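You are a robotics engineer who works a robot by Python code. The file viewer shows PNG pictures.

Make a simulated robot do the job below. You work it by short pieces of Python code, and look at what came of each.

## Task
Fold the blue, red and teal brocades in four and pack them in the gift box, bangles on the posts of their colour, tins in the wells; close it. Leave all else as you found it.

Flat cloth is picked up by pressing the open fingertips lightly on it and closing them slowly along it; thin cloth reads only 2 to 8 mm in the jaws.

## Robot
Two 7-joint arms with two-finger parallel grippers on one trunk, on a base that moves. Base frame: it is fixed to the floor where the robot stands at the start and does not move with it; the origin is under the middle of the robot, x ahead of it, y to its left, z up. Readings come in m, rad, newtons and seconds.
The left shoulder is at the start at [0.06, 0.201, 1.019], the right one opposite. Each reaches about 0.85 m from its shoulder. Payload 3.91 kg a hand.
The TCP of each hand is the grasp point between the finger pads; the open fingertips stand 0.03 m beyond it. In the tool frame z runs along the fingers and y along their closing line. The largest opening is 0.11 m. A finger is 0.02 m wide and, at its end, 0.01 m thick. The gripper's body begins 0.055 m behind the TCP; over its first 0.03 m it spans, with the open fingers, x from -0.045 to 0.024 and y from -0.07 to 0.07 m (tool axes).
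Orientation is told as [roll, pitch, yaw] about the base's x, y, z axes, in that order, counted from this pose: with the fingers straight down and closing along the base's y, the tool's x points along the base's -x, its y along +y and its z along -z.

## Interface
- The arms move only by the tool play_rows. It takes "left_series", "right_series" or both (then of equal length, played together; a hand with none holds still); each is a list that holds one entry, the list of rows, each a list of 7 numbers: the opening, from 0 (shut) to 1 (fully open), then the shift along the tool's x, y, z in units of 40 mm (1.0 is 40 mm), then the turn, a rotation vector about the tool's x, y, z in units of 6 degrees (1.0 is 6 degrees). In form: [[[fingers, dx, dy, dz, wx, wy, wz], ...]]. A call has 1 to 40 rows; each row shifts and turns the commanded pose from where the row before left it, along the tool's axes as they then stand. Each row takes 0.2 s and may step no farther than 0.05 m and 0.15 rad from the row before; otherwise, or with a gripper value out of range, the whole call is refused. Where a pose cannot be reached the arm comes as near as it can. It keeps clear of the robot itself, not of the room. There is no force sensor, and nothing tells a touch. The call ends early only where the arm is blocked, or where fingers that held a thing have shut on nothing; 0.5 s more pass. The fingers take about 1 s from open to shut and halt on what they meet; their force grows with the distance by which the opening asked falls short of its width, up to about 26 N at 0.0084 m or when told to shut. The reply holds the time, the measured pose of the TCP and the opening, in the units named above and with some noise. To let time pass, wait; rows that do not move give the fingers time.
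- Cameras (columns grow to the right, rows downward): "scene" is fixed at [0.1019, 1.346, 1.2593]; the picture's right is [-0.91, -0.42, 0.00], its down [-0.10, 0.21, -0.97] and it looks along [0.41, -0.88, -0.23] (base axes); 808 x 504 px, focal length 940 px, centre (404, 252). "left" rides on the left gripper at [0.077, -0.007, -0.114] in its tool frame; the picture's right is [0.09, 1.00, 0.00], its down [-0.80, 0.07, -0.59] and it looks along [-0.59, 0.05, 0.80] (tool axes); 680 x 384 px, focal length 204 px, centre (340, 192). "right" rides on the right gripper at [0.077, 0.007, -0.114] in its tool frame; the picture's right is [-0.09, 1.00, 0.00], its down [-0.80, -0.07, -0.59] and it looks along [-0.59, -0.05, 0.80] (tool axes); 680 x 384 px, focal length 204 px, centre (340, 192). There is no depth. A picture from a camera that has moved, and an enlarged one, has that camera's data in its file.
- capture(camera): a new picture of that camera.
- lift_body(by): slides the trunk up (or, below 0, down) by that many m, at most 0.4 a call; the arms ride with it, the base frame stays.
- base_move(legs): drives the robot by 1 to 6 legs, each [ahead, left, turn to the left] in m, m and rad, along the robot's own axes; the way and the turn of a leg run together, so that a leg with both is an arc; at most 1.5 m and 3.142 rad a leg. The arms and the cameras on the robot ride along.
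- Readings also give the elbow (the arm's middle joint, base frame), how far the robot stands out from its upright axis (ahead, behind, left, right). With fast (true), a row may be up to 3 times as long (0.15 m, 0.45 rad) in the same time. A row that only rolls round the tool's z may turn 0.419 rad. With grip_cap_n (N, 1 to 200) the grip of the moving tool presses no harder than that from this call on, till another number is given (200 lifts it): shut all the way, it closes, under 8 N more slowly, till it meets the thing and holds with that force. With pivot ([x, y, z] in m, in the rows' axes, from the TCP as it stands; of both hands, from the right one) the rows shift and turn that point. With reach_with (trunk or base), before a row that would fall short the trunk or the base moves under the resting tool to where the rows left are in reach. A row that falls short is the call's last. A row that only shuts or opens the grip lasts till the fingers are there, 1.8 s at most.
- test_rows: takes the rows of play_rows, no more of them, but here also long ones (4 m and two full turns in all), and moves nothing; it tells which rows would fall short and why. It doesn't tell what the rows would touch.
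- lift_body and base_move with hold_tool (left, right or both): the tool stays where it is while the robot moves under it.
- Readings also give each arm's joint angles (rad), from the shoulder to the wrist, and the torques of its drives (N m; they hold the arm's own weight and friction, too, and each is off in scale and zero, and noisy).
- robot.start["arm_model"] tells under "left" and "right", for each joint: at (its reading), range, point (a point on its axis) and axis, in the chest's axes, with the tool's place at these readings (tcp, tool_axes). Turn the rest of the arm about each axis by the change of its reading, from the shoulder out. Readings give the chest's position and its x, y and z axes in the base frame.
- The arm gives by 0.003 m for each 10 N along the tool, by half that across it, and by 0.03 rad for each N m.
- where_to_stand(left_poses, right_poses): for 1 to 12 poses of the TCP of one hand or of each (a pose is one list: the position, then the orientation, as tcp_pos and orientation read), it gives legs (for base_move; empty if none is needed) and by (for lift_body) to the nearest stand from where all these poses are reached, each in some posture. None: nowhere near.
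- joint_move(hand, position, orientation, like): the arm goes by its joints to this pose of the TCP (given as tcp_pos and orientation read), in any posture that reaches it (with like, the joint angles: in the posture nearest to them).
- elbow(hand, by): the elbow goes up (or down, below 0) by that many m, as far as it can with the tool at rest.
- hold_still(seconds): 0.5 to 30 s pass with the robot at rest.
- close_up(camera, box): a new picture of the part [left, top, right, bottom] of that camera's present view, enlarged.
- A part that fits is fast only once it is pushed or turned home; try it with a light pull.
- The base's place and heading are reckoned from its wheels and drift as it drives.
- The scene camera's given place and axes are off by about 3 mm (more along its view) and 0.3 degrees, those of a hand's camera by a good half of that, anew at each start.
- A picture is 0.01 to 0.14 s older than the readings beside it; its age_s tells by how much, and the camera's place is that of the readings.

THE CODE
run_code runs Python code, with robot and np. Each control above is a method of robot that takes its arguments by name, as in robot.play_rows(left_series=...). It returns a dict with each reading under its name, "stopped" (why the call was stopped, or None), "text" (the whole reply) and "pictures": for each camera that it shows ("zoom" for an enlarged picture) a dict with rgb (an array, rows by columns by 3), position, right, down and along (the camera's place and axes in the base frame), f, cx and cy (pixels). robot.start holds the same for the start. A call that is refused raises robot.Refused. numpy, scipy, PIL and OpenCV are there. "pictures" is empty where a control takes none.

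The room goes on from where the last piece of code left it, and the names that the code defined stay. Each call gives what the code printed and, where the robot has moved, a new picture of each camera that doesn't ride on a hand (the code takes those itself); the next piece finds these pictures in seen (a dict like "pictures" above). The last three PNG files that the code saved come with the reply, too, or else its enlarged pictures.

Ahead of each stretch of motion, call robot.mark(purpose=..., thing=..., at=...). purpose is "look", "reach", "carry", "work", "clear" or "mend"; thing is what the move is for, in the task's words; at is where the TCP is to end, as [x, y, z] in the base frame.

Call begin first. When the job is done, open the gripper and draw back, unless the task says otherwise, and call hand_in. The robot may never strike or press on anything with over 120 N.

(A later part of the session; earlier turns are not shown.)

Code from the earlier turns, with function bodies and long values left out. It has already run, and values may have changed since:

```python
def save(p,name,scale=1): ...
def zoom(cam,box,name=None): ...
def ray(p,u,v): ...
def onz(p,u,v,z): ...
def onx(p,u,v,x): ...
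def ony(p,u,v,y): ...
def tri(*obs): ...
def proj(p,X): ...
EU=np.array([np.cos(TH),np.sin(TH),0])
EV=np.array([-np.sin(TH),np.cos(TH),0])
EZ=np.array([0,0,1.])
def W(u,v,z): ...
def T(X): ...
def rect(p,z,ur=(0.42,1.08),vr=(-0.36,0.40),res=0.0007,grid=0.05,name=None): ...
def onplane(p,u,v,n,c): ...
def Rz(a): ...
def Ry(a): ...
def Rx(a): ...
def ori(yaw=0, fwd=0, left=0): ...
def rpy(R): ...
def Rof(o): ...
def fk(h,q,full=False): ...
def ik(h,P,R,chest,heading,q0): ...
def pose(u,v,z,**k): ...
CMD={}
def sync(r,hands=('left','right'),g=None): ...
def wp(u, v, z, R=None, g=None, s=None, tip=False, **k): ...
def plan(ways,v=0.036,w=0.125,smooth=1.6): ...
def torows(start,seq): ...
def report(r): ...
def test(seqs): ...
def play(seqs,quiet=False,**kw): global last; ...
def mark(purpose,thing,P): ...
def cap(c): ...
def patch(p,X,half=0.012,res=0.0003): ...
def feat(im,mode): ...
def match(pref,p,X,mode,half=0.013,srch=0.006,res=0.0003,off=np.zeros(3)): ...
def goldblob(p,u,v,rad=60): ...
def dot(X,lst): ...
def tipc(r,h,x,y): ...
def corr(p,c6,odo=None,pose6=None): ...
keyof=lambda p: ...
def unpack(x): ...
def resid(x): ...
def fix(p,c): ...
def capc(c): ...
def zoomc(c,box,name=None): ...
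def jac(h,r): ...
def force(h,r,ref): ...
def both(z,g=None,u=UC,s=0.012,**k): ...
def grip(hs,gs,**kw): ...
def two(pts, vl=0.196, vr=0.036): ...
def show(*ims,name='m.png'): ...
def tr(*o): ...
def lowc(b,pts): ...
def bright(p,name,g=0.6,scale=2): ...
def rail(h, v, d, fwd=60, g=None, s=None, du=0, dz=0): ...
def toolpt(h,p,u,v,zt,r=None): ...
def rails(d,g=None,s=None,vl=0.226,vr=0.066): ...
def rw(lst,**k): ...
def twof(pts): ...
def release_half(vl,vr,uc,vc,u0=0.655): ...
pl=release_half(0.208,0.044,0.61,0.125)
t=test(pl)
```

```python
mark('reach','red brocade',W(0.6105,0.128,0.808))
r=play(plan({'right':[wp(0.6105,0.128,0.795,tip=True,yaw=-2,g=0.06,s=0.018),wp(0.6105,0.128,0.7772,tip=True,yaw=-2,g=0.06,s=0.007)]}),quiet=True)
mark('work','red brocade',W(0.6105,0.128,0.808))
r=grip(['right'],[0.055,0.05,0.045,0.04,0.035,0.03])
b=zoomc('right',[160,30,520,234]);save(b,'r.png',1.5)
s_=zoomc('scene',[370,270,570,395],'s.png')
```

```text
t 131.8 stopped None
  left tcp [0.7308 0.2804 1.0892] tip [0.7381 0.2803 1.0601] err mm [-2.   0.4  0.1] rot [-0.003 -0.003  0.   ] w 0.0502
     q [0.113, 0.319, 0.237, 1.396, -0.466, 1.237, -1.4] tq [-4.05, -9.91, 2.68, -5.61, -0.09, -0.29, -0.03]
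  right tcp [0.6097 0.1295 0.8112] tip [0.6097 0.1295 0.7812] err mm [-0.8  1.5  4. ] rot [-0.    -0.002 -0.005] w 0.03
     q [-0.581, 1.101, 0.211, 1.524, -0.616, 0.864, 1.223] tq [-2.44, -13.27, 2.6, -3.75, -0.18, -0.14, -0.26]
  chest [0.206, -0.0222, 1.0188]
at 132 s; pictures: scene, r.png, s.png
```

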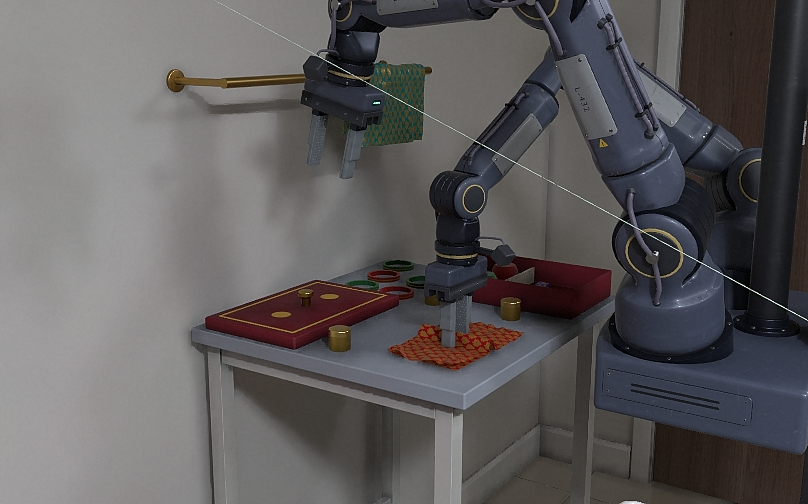

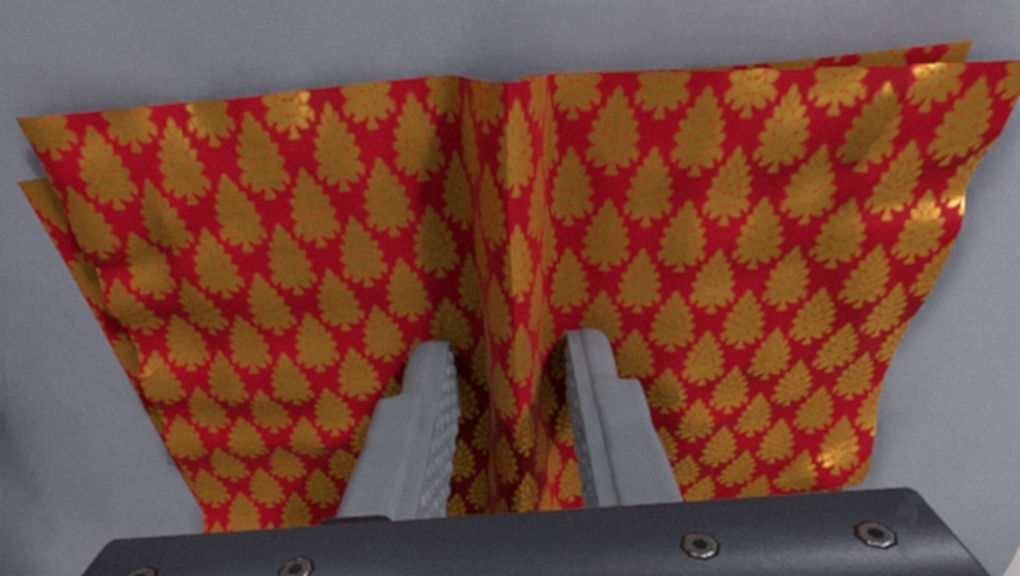

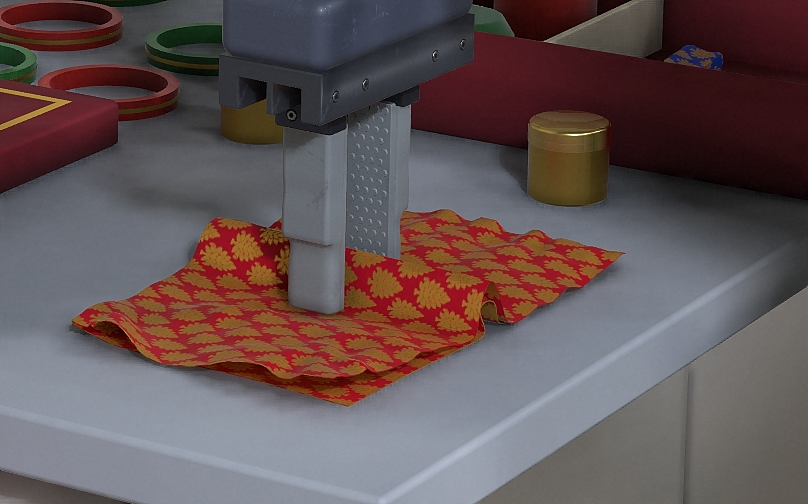

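```python
P0=CMD['right']['P'];Rr=CMD['right']['R']
seq=[dict(P=P0,R=Rr,g=0.025),dict(P=P0,R=Rr,g=0.02),dict(P=P0+EZ*0.004,R=Rr,g=0.014),dict(P=P0+EZ*0.004,R=Rr,g=0.0)]
r=play({'right':seq})
if r['right_gripper_width']>0.0022:
    pl=plan({'right':[wp(0.61,0.127,0.83,tip=True,yaw=-2,s=0.016),wp(0.603,0.10,0.905,tip=True,yaw=-1,s=0.02),wp(0.594,0.02,0.925,tip=True,yaw=0,left=4,s=0.022),wp(0.588,-0.03,0.925,tip=True,yaw=0,left=6,s=0.02)]})
    mark('carry','red brocade',pl['right'][-1]['P'])
    r=play(pl)
b=zoomc('right',[160,20,460,220]);bright(b,'r.png',0.7)
s_=zoomc('scene',[420,210,620,335],'s.png')
```

```text
t 138.4 stopped None
  left tcp [0.731  0.2804 1.0891] tip [0.7383 0.2804 1.06  ] err mm [-1.8  0.4 -0. ] rot [-0.003 -0.003  0.   ] w 0.0502
     q [0.113, 0.319, 0.237, 1.398, -0.466, 1.236, -1.398] tq [-3.98, -10.3, 2.73, -5.35, -0.07, -0.3, -0.04]
  right tcp [0.6093 0.129  0.8126] tip [0.6093 0.1289 0.7826] err mm [-1.2  1.   1.4] rot [-0.003  0.003 -0.005] w 0.0028
     q [-0.569, 1.103, 0.232, 1.524, -0.635, 0.878, 1.236] tq [-3.92, -16.31, 4.38, -4.68, -0.05, -0.07, -0.14]
  chest [0.2064, -0.0222, 1.0191]
t 142.1 stopped None
  left tcp [0.7311 0.2798 1.0892] tip [0.7384 0.2798 1.0601] err mm [-1.7 -0.2  0.1] rot [-0.001 -0.004  0.   ] w 0.0502
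     q [0.113, 0.319, 0.237, 1.396, -0.466, 1.237, -1.4] tq [-3.91, -10.3, 2.89, -5.1, -0.1, -0.3, 0.01]
  right tcp [ 0.5867 -0.0323  0.9563] tip [ 0.5868 -0.0294  0.9264] err mm [-1.3  0.8  1.5] rot [-0.006 -0.001 -0.006] w 0.0028
     q [-0.236, 0.468, 0.354, 1.908, -0.45, 0.977, 0.857] tq [-3.74, -10.74, 3.55, -5.79, 0.02, -0.02, -0.16]
  chest [0.2061, -0.0228, 1.019]
at 143 s; pictures: scene, r.png, s.png
```

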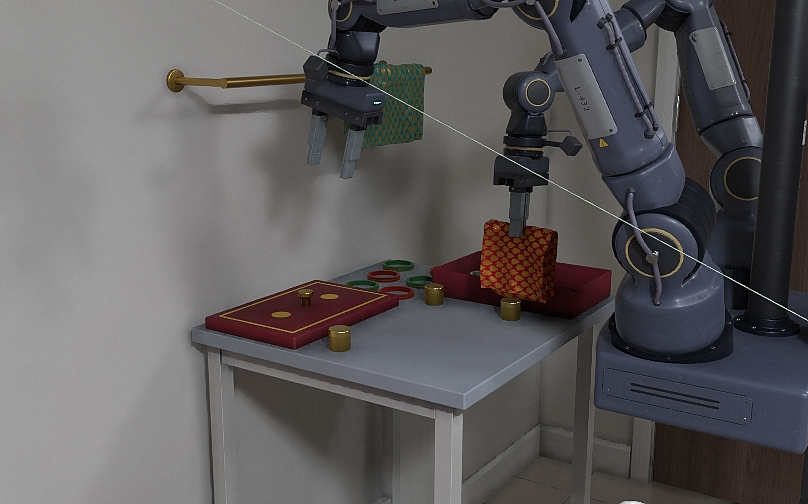

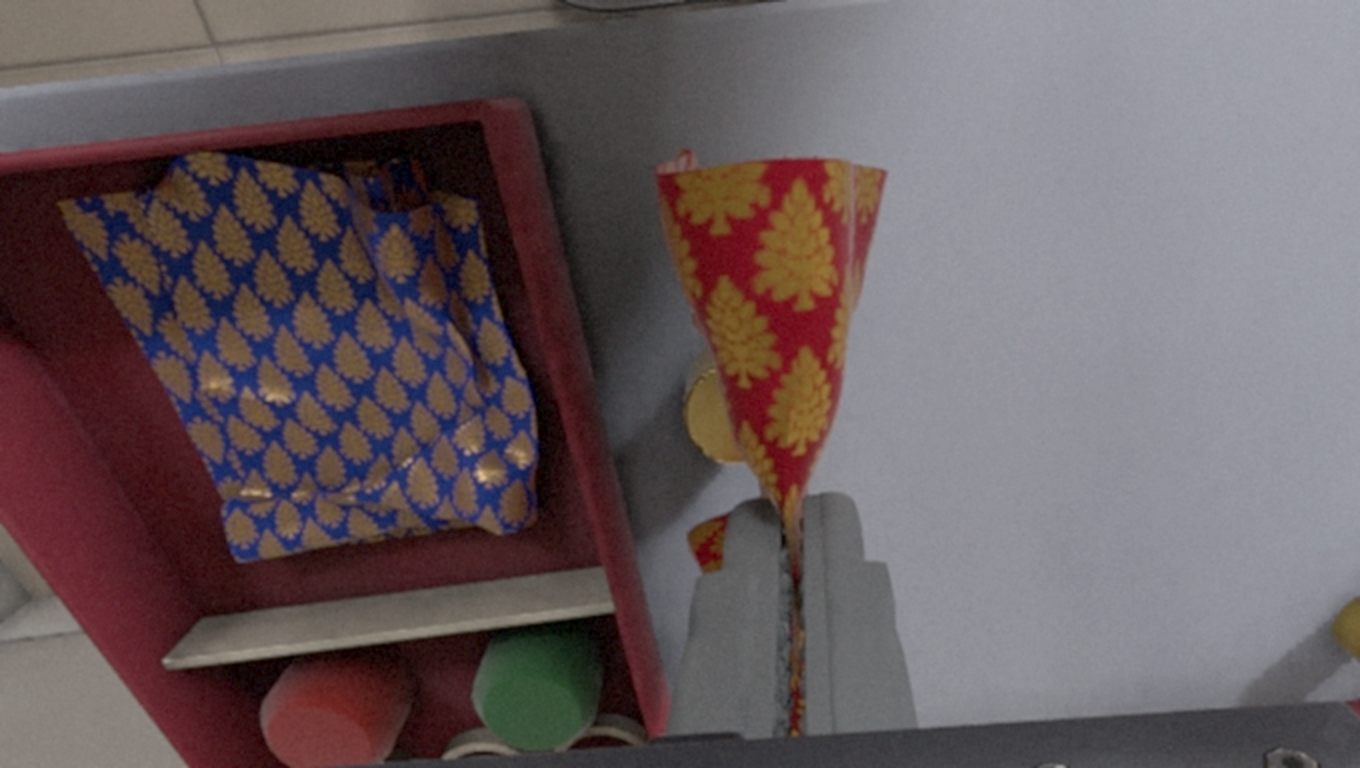

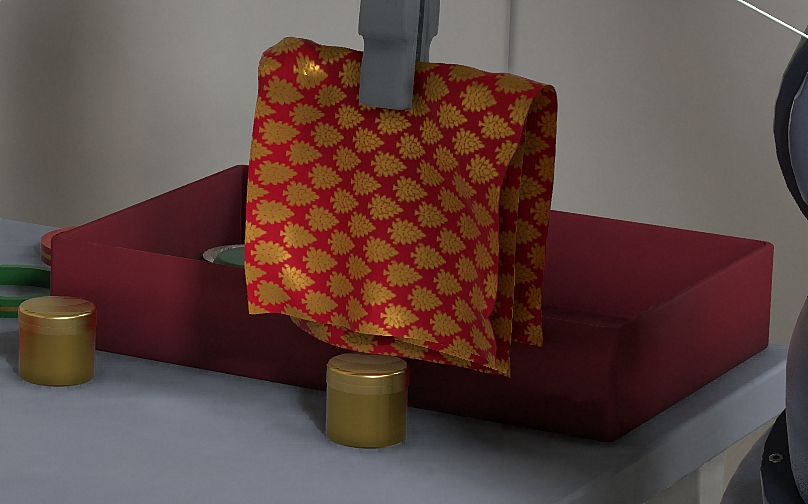

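```python
for n,q,v in [('L near',(510,376),-0.015),('R near',(542,346),-0.045),('L far',(249,313),-0.012),('top near',(556,90),-0.045),('top far',(262,55),-0.03)]: print(n,T(onplane(s_,*q,EV,v)))
UB=0.5875
pl=plan({'right':[wp(UB,-0.055,0.914,tip=True,left=8,s=0.014),wp(UB,-0.078,0.893,tip=True,left=13,s=0.014),wp(UB,-0.118,0.866,tip=True,left=19,s=0.016),wp(UB,-0.157,0.832,tip=True,left=23,s=0.016),wp(UB,-0.19,0.812,tip=True,left=22,s=0.014),wp(UB,-0.22,0.805,tip=True,left=21,s=0.012)]})
t=test(pl)
if 'every row' in t['text']:
    mark('carry','red brocade',pl['right'][-1]['P'])
    r=play(pl)
    b=zoomc('right',[230,10,560,230]);bright(b,'r.png',0.6)
    s_=zoomc('scene',[470,230,630,330],'s.png')
```

```text
L near [ 0.5238 -0.015   0.8235]
R near [ 0.5237 -0.045   0.8291]
L far [ 0.643  -0.012   0.8324]
top near [ 0.5221 -0.045   0.9371]
top far [ 0.6492 -0.03    0.9396]
test: 18 rows; every row is in reach
t 147.9 stopped None
  left tcp [0.731  0.2792 1.0894] tip [0.7383 0.2792 1.0603] err mm [-1.8 -0.8  0.3] rot [-0.001 -0.004  0.   ] w 0.0502
     q [0.113, 0.319, 0.237, 1.396, -0.466, 1.237, -1.398] tq [-3.77, -10.33, 2.4, -5.27, -0.11, -0.31, -0.02]
  right tcp [ 0.5857 -0.2299  0.8351] tip [ 0.5858 -0.2191  0.8071] err mm [-1.8  0.9  2.1] rot [ 0.    -0.002 -0.004] w 0.0028
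     q [0.606, 0.503, 0.37, 2.056, -0.271, 0.63, -0.056] tq [-3.3, -12.36, 4.0, -3.01, 0.12, 0.08, -0.15]
  chest [0.206, -0.0234, 1.019]
at 148 s; pictures: scene, r.png, s.png
```

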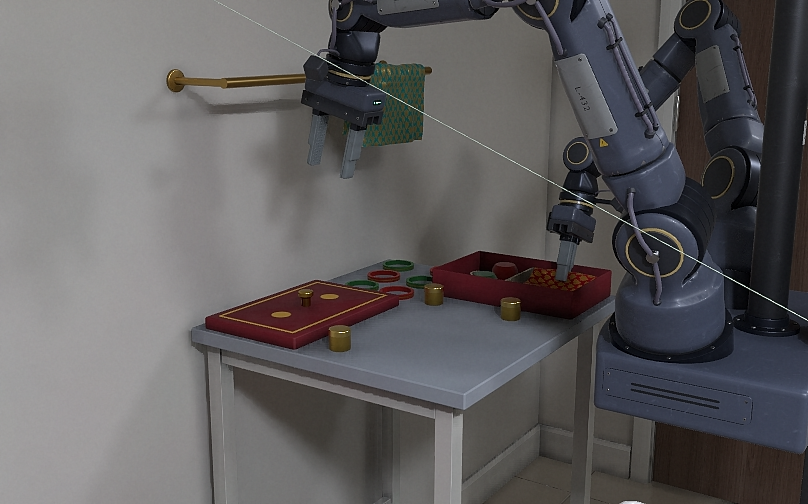

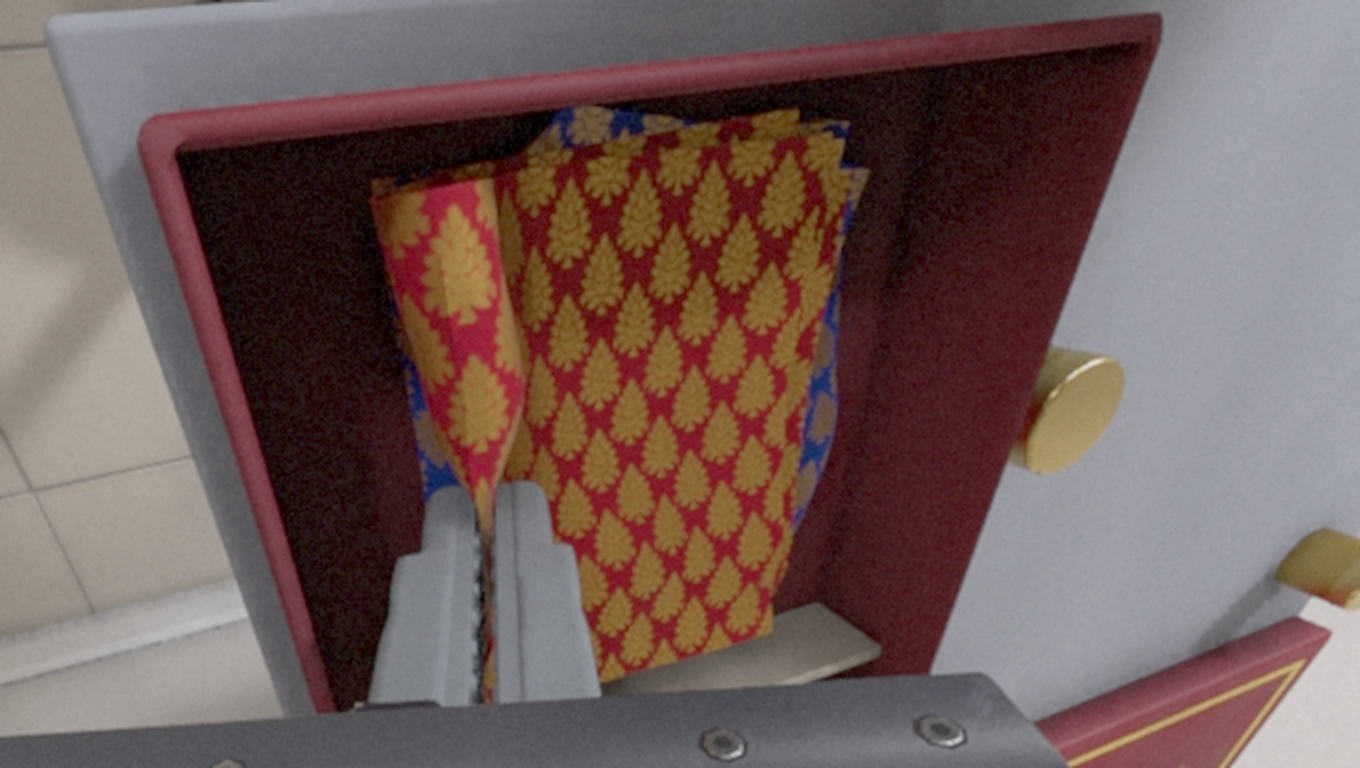

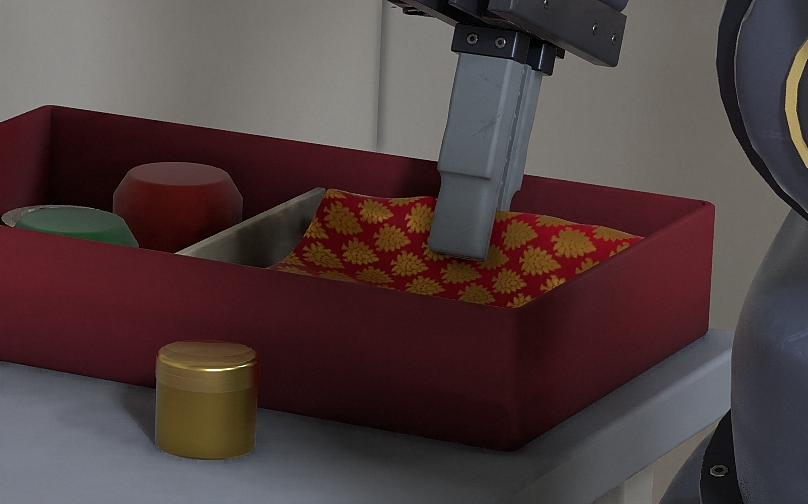

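```python
w=[wp(UB,-0.219,0.806,tip=True,left=21,g=0.018),wp(UB,-0.232,0.819,tip=True,left=20,g=0.018,s=0.008),wp(UB,-0.239,0.838,tip=True,left=16,g=0.018,s=0.012),wp(UB+0.01,-0.21,0.885,tip=True,left=4,g=0.04,s=0.022)]
w[0]['n']=2.5
pl=plan({'right':w})
mark('clear','red brocade',pl['right'][-1]['P'])
r=play(pl)
b=zoomc('right',[270,15,530,205]);bb=bright(b,'r.png',0.6)
rect(bb,0.797,ur=(0.49,0.69),vr=(-0.28,-0.07),res=0.0003,grid=0.02,name='m.png')
s_=zoomc('scene',[490,240,625,324],'s.png')
```

```text
t 151.2 stopped None
  left tcp [0.7309 0.2793 1.0893] tip [0.7383 0.2793 1.0602] err mm [-1.8 -0.7  0.2] rot [-0.001 -0.004  0.   ] w 0.0502
     q [0.113, 0.321, 0.237, 1.396, -0.466, 1.237, -1.398] tq [-3.87, -10.38, 2.99, -5.37, -0.07, -0.29, -0.04]
  right tcp [ 0.5962 -0.2107  0.9171] tip [ 0.5961 -0.2087  0.8872] err mm [-1.3  1.4  2.2] rot [-0.001  0.002 -0.006] w 0.0404
     q [0.246, 0.325, 0.316, 2.019, -0.496, 0.894, 0.387] tq [-2.38, -9.99, 3.37, -4.67, 0.15, -0.12, -0.23]
  chest [0.2059, -0.0232, 1.019]
at 151 s; pictures: scene, r.png, m.png, s.png
```

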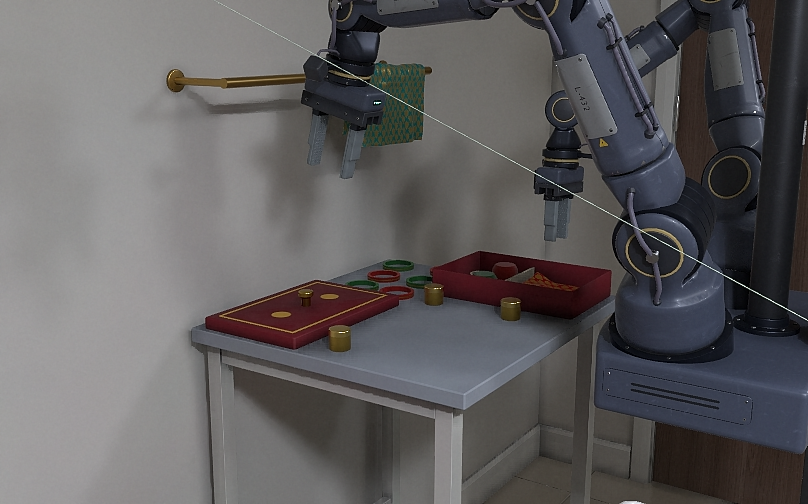

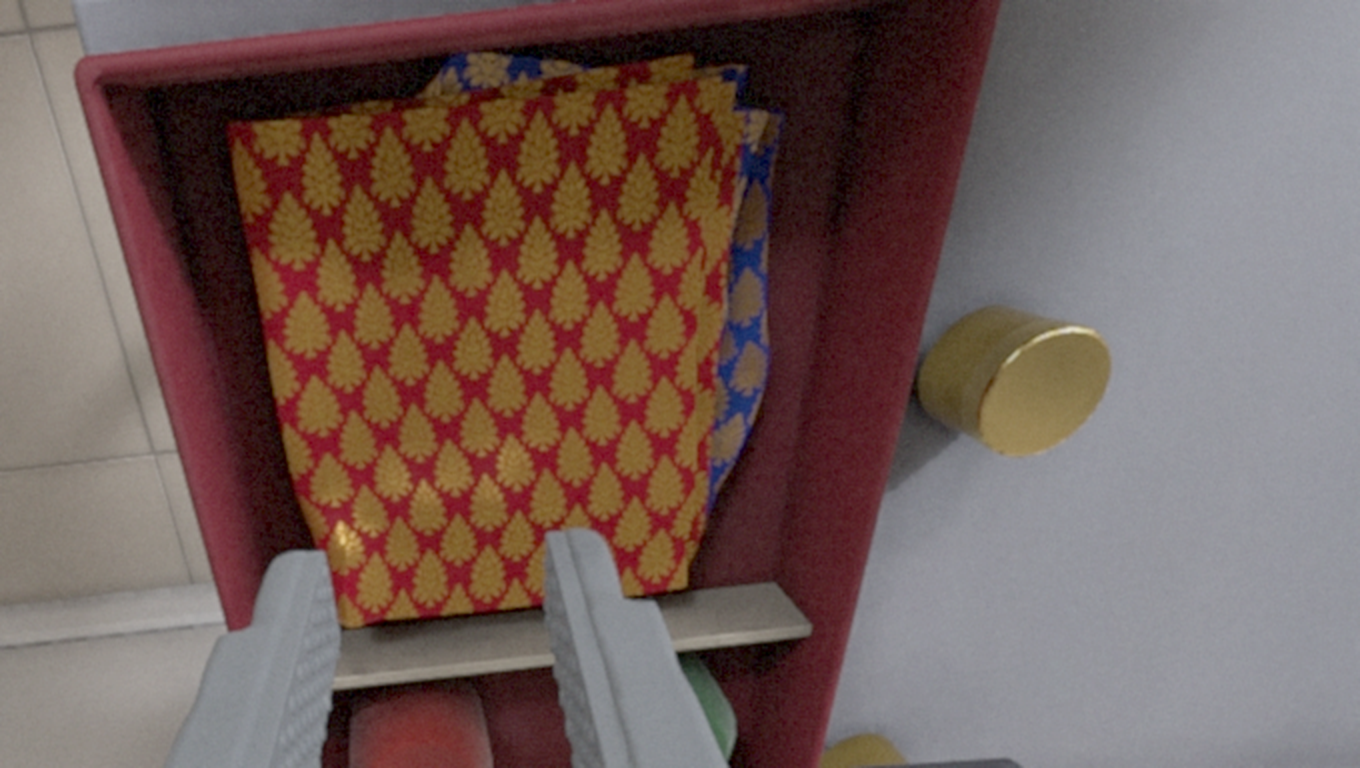

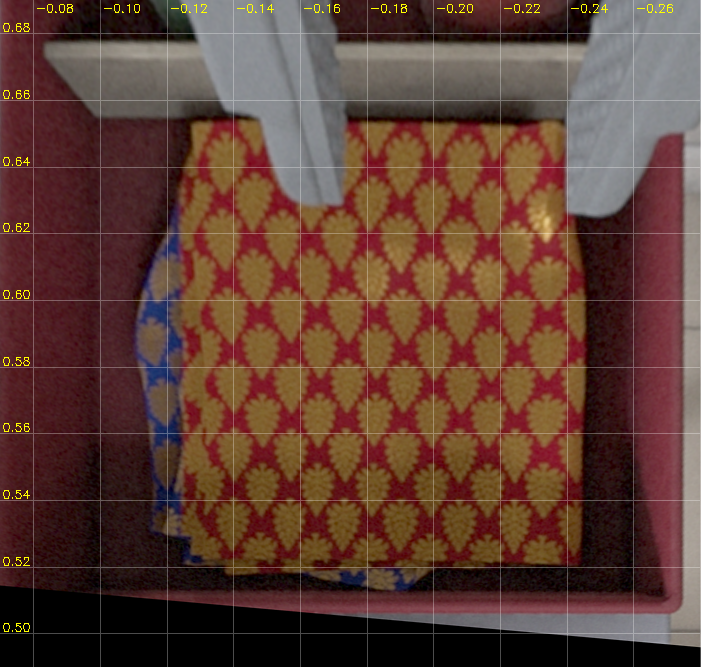

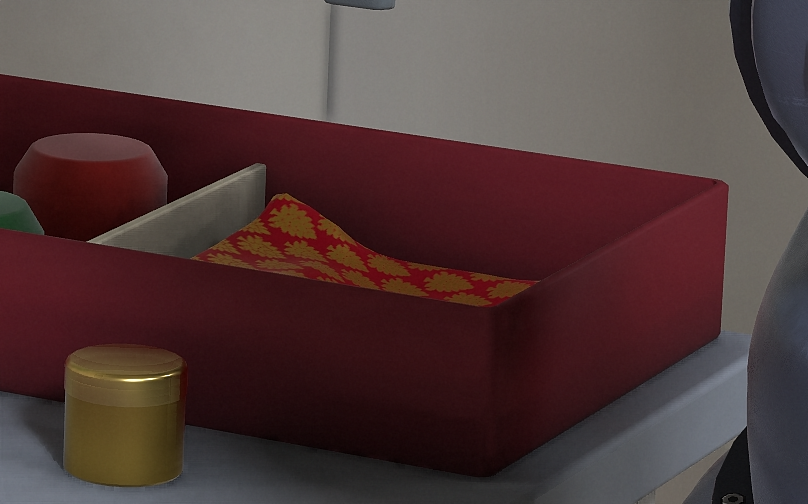

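```python
b1=zoomc('right',[365,15,445,75]);bright(b1,'r0.png',0.55)
pl=plan({'right':[wp(0.64,-0.21,0.98,tip=True,yaw=25,fwd=14,g=0.045),wp(0.77,-0.207,1.18,tip=True,yaw=75,fwd=52,g=0.045),rail('right',-0.206,0.06,68,g=0.045,s=0.03)],
         'left':[wp(0.745,0.22,1.12,tip=True,yaw=-90,fwd=26,g=0.05),wp(0.80,0.02,1.225,tip=True,yaw=-90,fwd=50,g=0.045),rail('left',-0.046,0.06,56,g=0.045,s=0.03)]},v=0.042,w=0.14)
t=test(pl)
```

```text
test: 17 rows; every row is in reach
at 151 s; pictures: scene, r0.png
```

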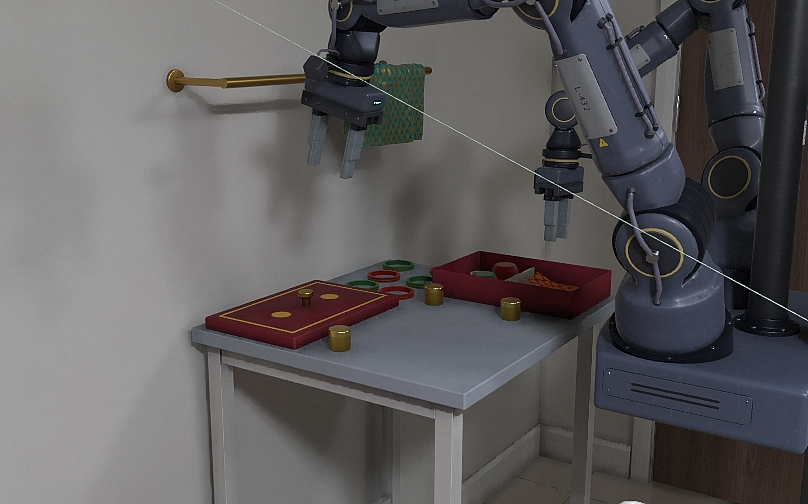

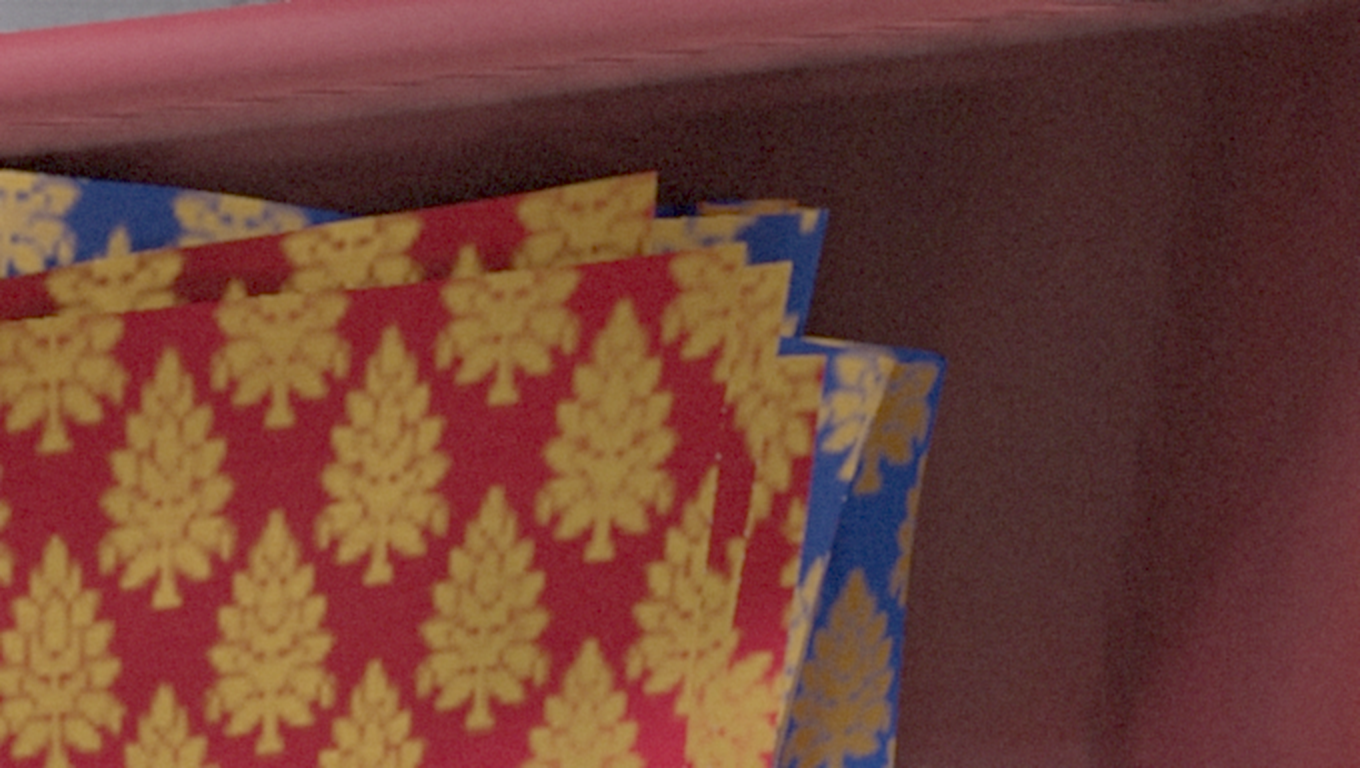

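```python
mark('reach','teal brocade',pl['right'][-1]['P'])
r=play(pl)
a=zoomc('left',[160,30,480,230]);b=zoomc('right',[200,30,520,230]);save(a,'l.png',2);save(b,'r.png',2)
s_=zoomc('scene',[320,40,460,165],'s.png')
```

```text
t 155.7 stopped None
  left tcp [ 0.8432 -0.0459  1.2312] tip [ 0.8681 -0.0458  1.2144] err mm [-2.4  0.1  1.2] rot [0.002 0.    0.002] w 0.0451
     q [-0.593, 0.74, 0.255, 0.939, -1.161, 1.065, -0.634] tq [-4.44, -13.64, 2.25, -5.28, -0.71, -0.69, -0.03]
  right tcp [ 0.8348 -0.2059  1.2147] tip [ 0.8627 -0.2059  1.2036] err mm [-2.1  0.1  1.3] rot [-0.    -0.003 -0.001] w 0.0454
     q [0.134, 0.265, 0.443, 1.548, -1.319, 0.459, -0.613] tq [-3.21, -11.57, 3.99, -7.26, -0.45, -0.65, -0.23]
  chest [0.2061, -0.024, 1.0191]
at 156 s; pictures: scene, l.png, r.png, s.png
```

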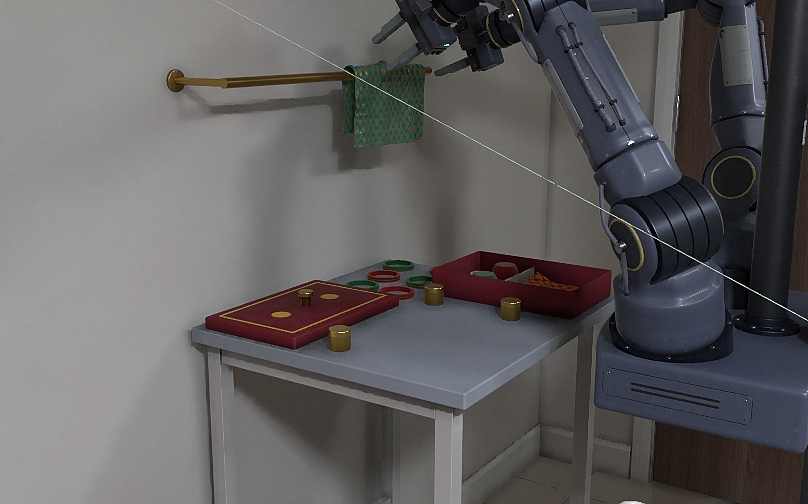

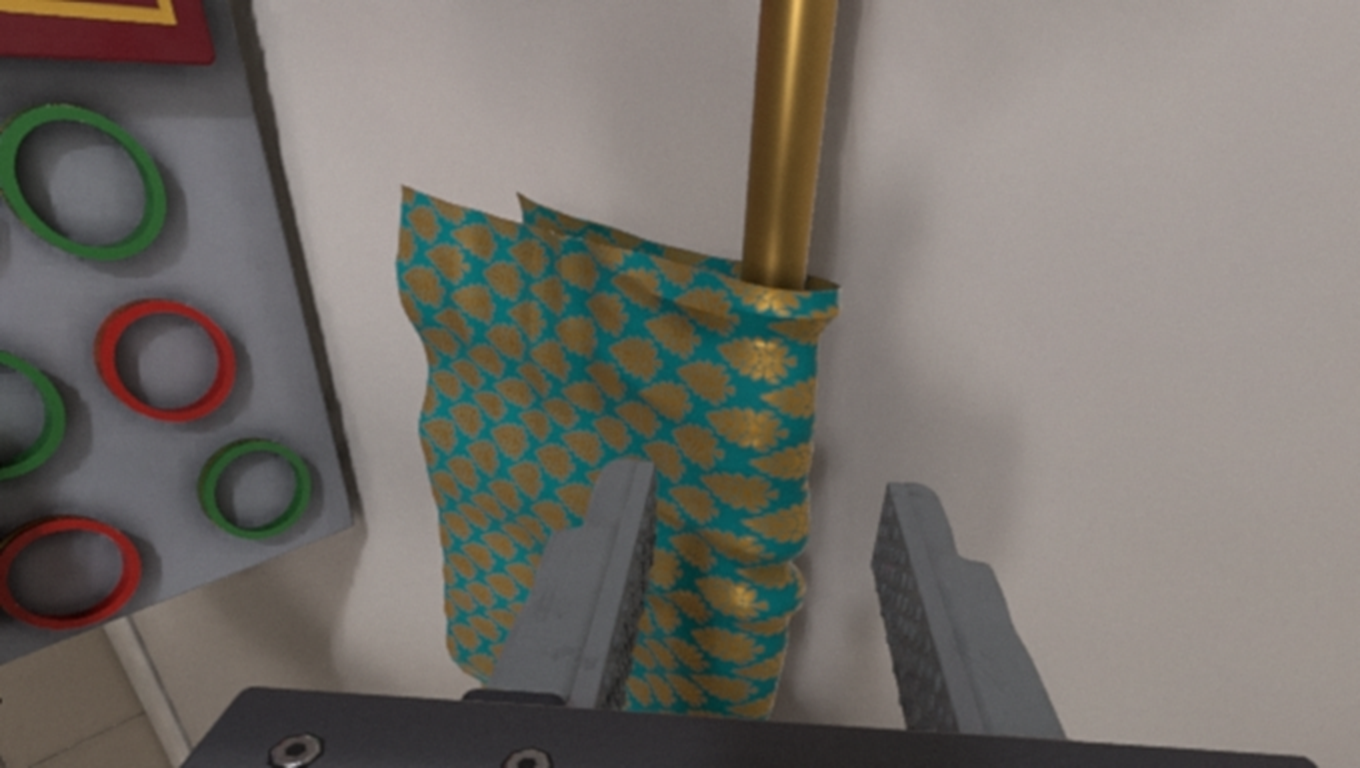

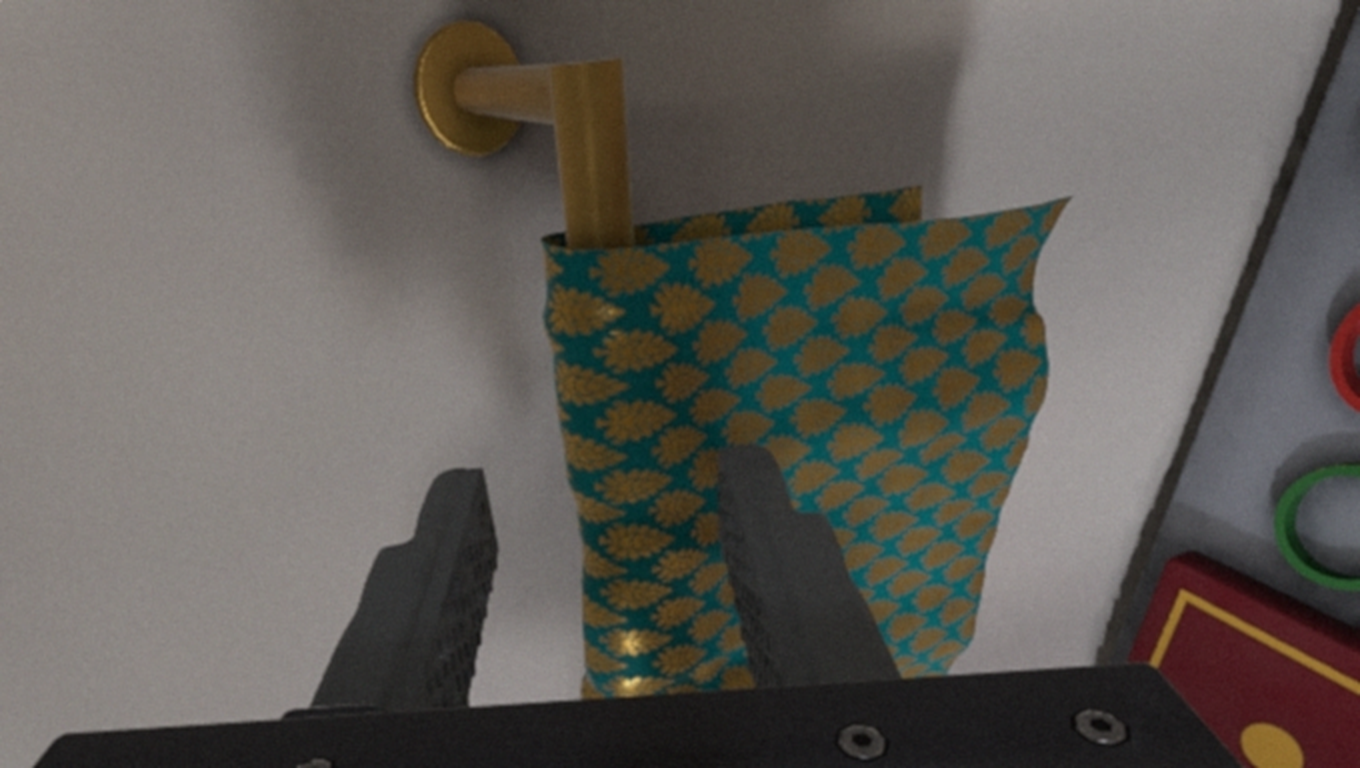

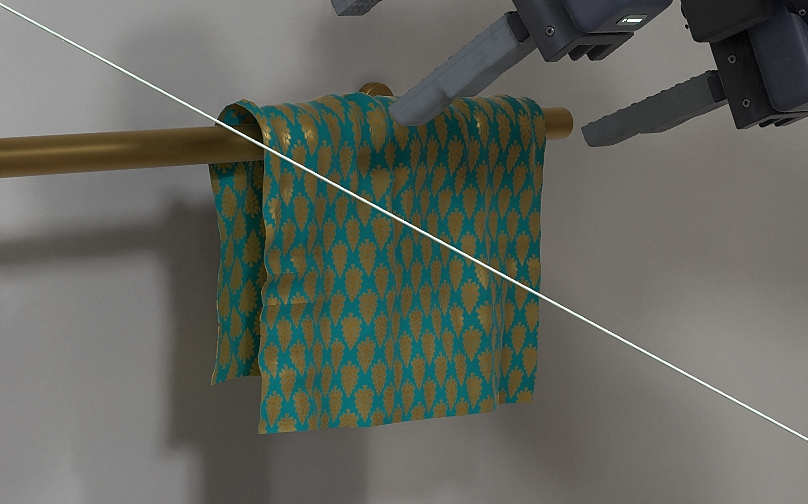

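```python
LB=capc('left');LB1=zoomc('left',[40,30,280,230]);RB=capc('right');RB1=zoomc('right',[440,60,680,260])
for x,y in [(797,10),(773,275)]: print('L',toolpt('left',a,x/2,y/2,0.091))
for x,y in [(587,65),(600,235)]: print('R',toolpt('right',b,x/2,y/2,0.091))
print('front right',tr((b,1072/2,196/2),(s_,535,404)))
print('back right',T(onplane(b,921/2,186/2,EU,0.933)))
print('front left',tr((a,402/2,184/2),(s_,259,434)),'back left',tr((a,516/2,192/2),(s_,210,385)))
print('edges on rod',T(onplane(b,600/2,247/2,EZ,1.188)),T(onplane(a,773/2,288/2,EZ,1.188)))
```

```text
L (array([ 0.0842, -0.0007,  0.091 ]), array([0.9181, 0.0386, 1.1799]))
L (array([ 0.0329, -0.0005,  0.091 ]), array([ 0.9183, -0.0127,  1.1799]))
R (array([0.0701, 0.0024, 0.091 ]), array([ 0.9183, -0.2761,  1.1786]))
R (array([0.0372, 0.0022, 0.091 ]), array([ 0.9184, -0.2432,  1.1788]))
front right (array([ 0.9051, -0.235 ,  1.0451]), [0.0006, 0.0006])
back right [ 0.933  -0.2385  1.0735]
front left (array([ 0.9082, -0.0107,  1.0525]), [0.0001, 0.0001]) back left (array([ 0.9351, -0.0114,  1.0723]), [0.0005, 0.0005])
edges on rod [ 0.8946 -0.2454  1.188 ] [ 0.9058 -0.0122  1.188 ]
at 156 s; pictures: 252_zoom.png, 254_zoom.png
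```

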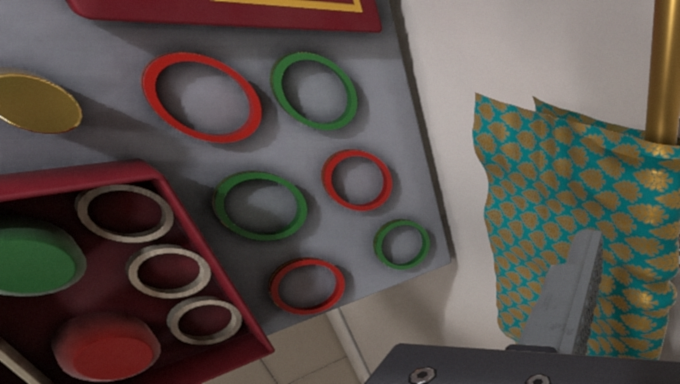

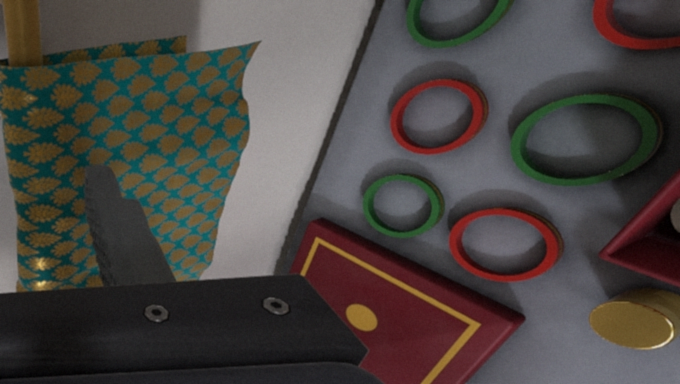

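```python
FL,FR=47,58
def rails(d,g=None,s=None,vl=-0.047,vr=-0.208):
    return rail('left',vl,d,FL,g,s,du=0.0002,dz=-0.0014),rail('right',vr,d,FR,g,s,du=0.0003,dz=-0.0023)
pl=plan(rw([(0.028,0.04,0.018),(-0.005,0.04,0.011)]))
t=test(pl)
if 'every row' in t['text']:
    mark('reach','teal brocade',pl['right'][-1]['P'])
    r=play(pl)
    mark('work','teal brocade',pl['right'][-1]['P'])
    r=grip(['left','right'],[0.0],grip_cap_n=9)
    if all(0.015<r[h+'_gripper_width']<0.023 for h in ('left','right')):
        r=play(plan(rw([(0.004,0,0.004),(0.013,0,0.002),(0.02,0,0.004)])))
    a=zoomc('left',[240,60,440,220]);b=zoomc('right',[240,60,440,220]);show(a['rgb'],b['rgb'])
    s_=zoomc('scene',[320,40,460,165],'s.png')
```

```text
test: 7 rows; every row is in reach
t 157.5 stopped None
  left tcp [ 0.8997 -0.0472  1.1961] tip [ 0.9216 -0.0472  1.1756] err mm [-2.6 -0.2  0.8] rot [0.002 0.    0.002] w 0.0401
     q [-0.552, 1.004, 0.307, 0.49, -1.028, 1.215, -0.918] tq [-6.12, -16.46, 1.46, -4.59, -0.62, -0.81, -0.01]
  right tcp [ 0.8977 -0.2083  1.1927] tip [ 0.9232 -0.2084  1.1768] err mm [-1.7 -0.3  2.1] rot [-0.003 -0.001 -0.001] w 0.0404
     q [0.129, 0.51, 0.518, 1.201, -1.065, 0.689, -0.99] tq [-4.39, -15.39, 4.64, -6.74, -0.49, -0.9, -0.15]
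  chest [0.2066, -0.0241, 1.0191]
t 160.1 stopped None
  left tcp [ 0.8989 -0.0473  1.1967] tip [ 0.9208 -0.0472  1.1762] err mm [-3.4 -0.3  1.4] rot [0.    0.001 0.002] w 0.0179
     q [-0.552, 1.002, 0.309, 0.489, -1.023, 1.216, -0.922] tq [-5.22, -16.6, 1.36, -4.74, -0.87, -0.98, -0.03]
  right tcp [ 0.8967 -0.2087  1.192 ] tip [ 0.9221 -0.2087  1.176 ] err mm [-2.7 -0.7  1.4] rot [ 0.     0.003 -0.001] w 0.0179
     q [0.131, 0.51, 0.52, 1.201, -1.056, 0.691, -0.991] tq [-4.22, -15.93, 5.4, -8.04, -0.88, -1.63, -0.19]
  chest [0.2062, -0.0241, 1.0191]
t 162.9 stopped None
  left tcp [ 0.8817 -0.0472  1.2134] tip [ 0.9036 -0.0471  1.1929] err mm [-2.3 -0.2  1. ] rot [0.002 0.    0.002] w 0.0086
     q [-0.569, 0.946, 0.302, 0.548, -1.025, 1.236, -0.895] tq [-5.91, -15.64, 1.41, -4.61, -0.66, -0.76, -0.02]
  right tcp [ 0.8766 -0.2085  1.2053] tip [ 0.9021 -0.2085  1.1894] err mm [-1.5 -0.5  1.4] rot [ 0.003 -0.     0.001] w 0.009
     q [0.141, 0.443, 0.529, 1.255, -1.031, 0.7, -0.988] tq [-4.3, -13.94, 4.33, -6.81, -0.37, -0.8, -0.29]
  chest [0.2066, -0.0242, 1.0191]
at 163 s; pictures: scene, m.png, s.png
```

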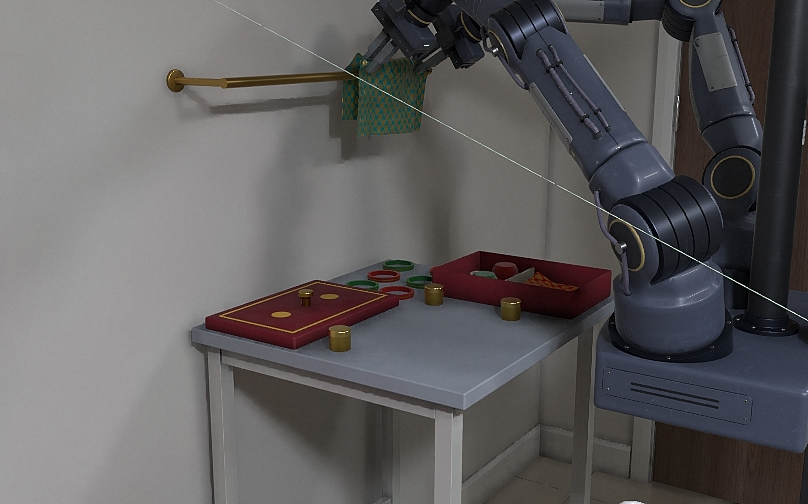

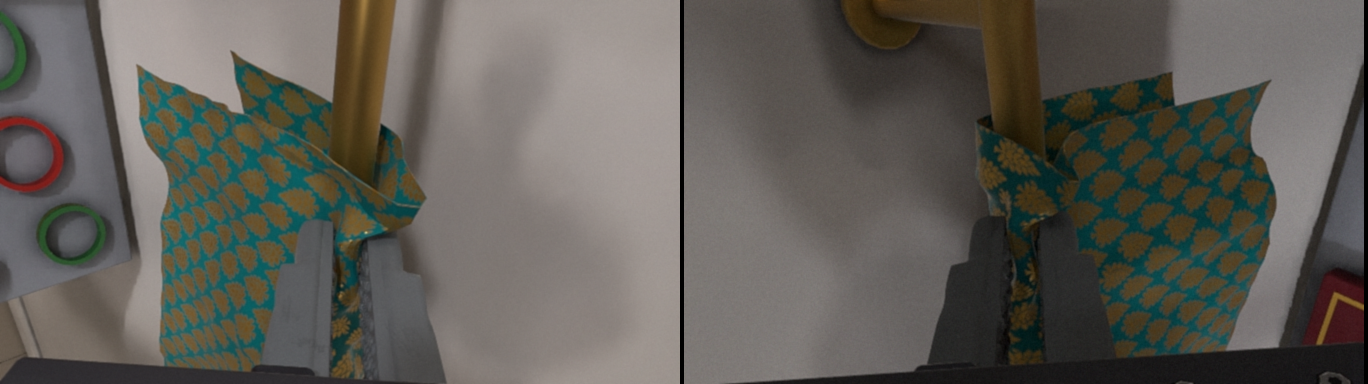

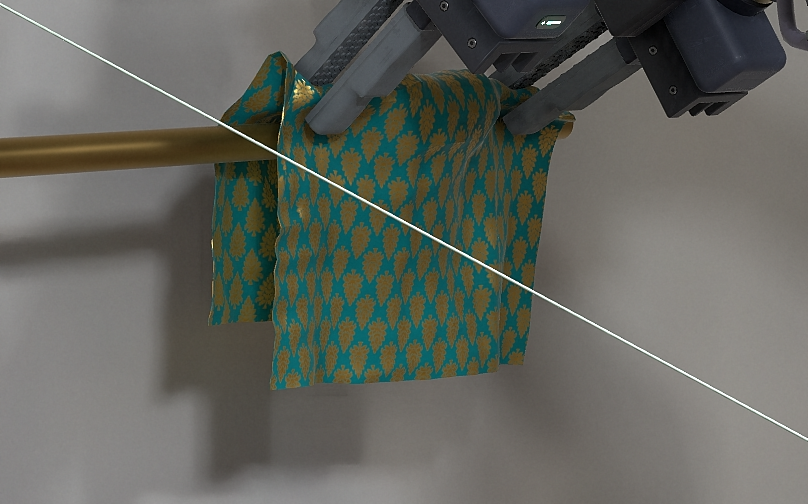

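```python
pl=plan(twof([(0.878,1.218,46,52,-.047,-.208,0,.014),(0.82,1.245,42,44,-.047,-.208,0,.02),(0.755,1.225,33,33,-.035,-.196,0,.024),(0.665,1.12,16,16,.09,-.072,0,.035),(0.575,1.0,0,0,.195,.032,0,.035)]))
t=test(pl)
if 'every row' in t['text']:
    mark('carry','teal brocade',pl['right'][-1]['P'])
    r=play(pl,grip_cap_n=200)
    a=zoomc('left',[240,60,440,220]);b=zoomc('right',[240,60,440,220]);show(a['rgb'],b['rgb'])
    s_=zoomc('scene',[390,170,590,320],'s.png')
```

```text
test: 21 rows; every row is in reach
t 168.2 stopped None
  left tcp [0.5738 0.195  1.0294] tip [0.5738 0.195  0.9994] err mm [-1.2 -0.  -0.6] rot [-0.    -0.002  0.   ] w 0.0086
     q [-0.003, 0.117, 0.298, 1.913, -0.391, 1.246, -1.119] tq [-2.54, -5.9, 2.49, -5.05, -0.16, -0.08, -0.03]
  right tcp [0.5745 0.0328 1.0318] tip [0.5744 0.0327 1.0018] err mm [-0.5  0.8  1.8] rot [-0.002  0.002 -0.006] w 0.0086
     q [-0.272, 0.581, 0.677, 1.655, -0.576, 1.367, -0.431] tq [-2.57, -12.05, 4.38, -6.11, -0.06, 0.03, -0.27]
  chest [0.2058, -0.0227, 1.0184]
at 169 s; pictures: scene, m.png, s.png
```

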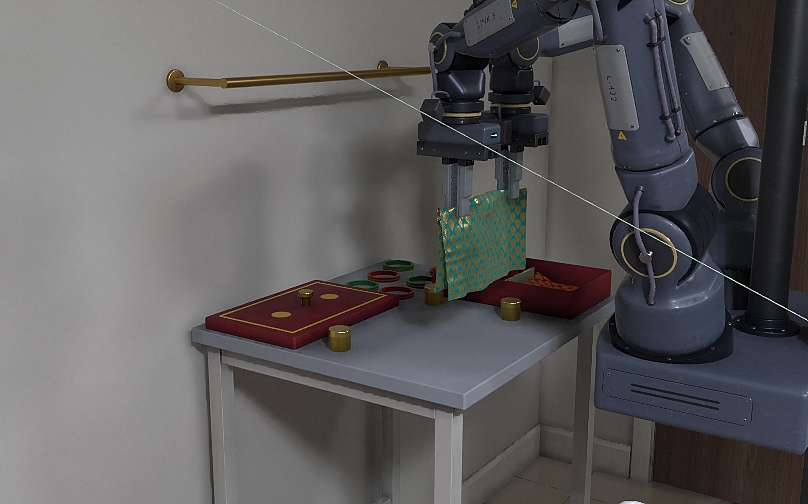

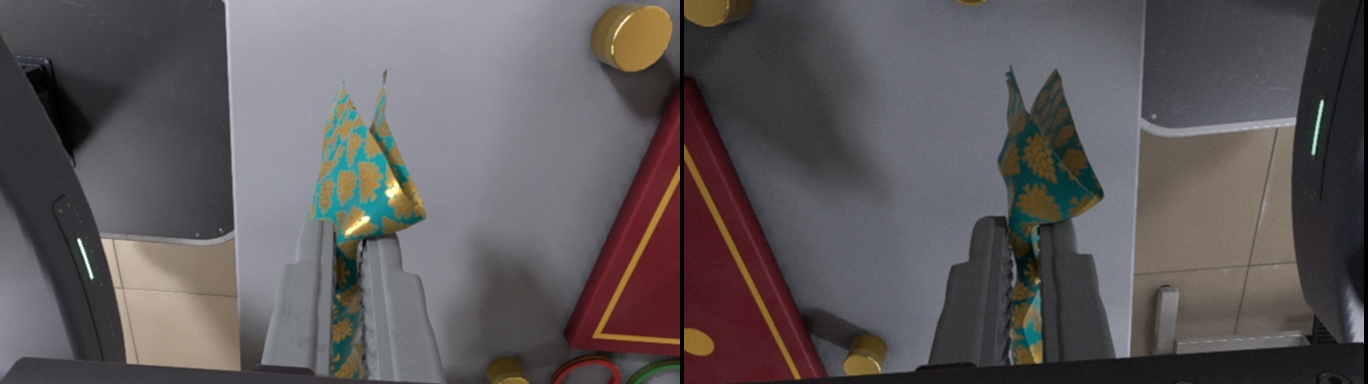

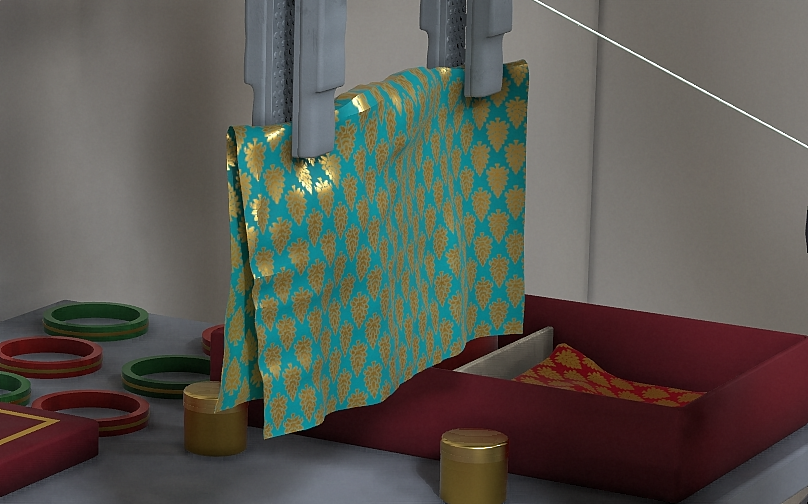

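```python
pl=plan(two([(0.49,0.93,-11,0,0.028),(0.464,0.895,-15,0,0.02),(0.466,0.86,-19,0,0.018),(0.50,0.826,-24,0,0.017),(0.56,0.80,-28,0,0.018),(0.60,0.7935,-30,0,0.018),(0.655,0.7925,-30,0,0.018)],vl=0.208,vr=0.044))
t=test(pl)
if 'every row' in t['text']:
    mark('work','teal brocade',pl['left'][-1]['P'])
    r=play(pl)
    s_=zoomc('scene',[370,270,570,395],'s.png')
    a=zoomc('left',[120,40,480,244],'l.png');b=zoomc('right',[200,40,560,244],'r.png')
```

```text
test: 22 rows; every row is in reach
t 173.5 stopped None
  left tcp [0.6697 0.2078 0.8189] tip [0.6549 0.2077 0.7928] err mm [-0.3 -0.2  0.4] rot [-0.005 -0.006  0.   ] w 0.0083
     q [0.113, 0.96, 0.164, 1.374, -0.431, 1.393, -1.255] tq [-6.07, -14.64, 2.91, -2.75, 0.09, 0.45, -0.04]
  right tcp [0.6699 0.0445 0.8196] tip [0.6549 0.0444 0.7936] err mm [-0.1  0.5  1.1] rot [-0.004  0.001 -0.001] w 0.0085
     q [-0.152, 1.306, 0.534, 1.075, -0.546, 1.529, -0.77] tq [-5.72, -18.99, 5.25, -3.24, 0.32, 0.22, -0.14]
  chest [0.2071, -0.0228, 1.0185]
at 174 s; pictures: scene, s.png, l.png, r.png
```

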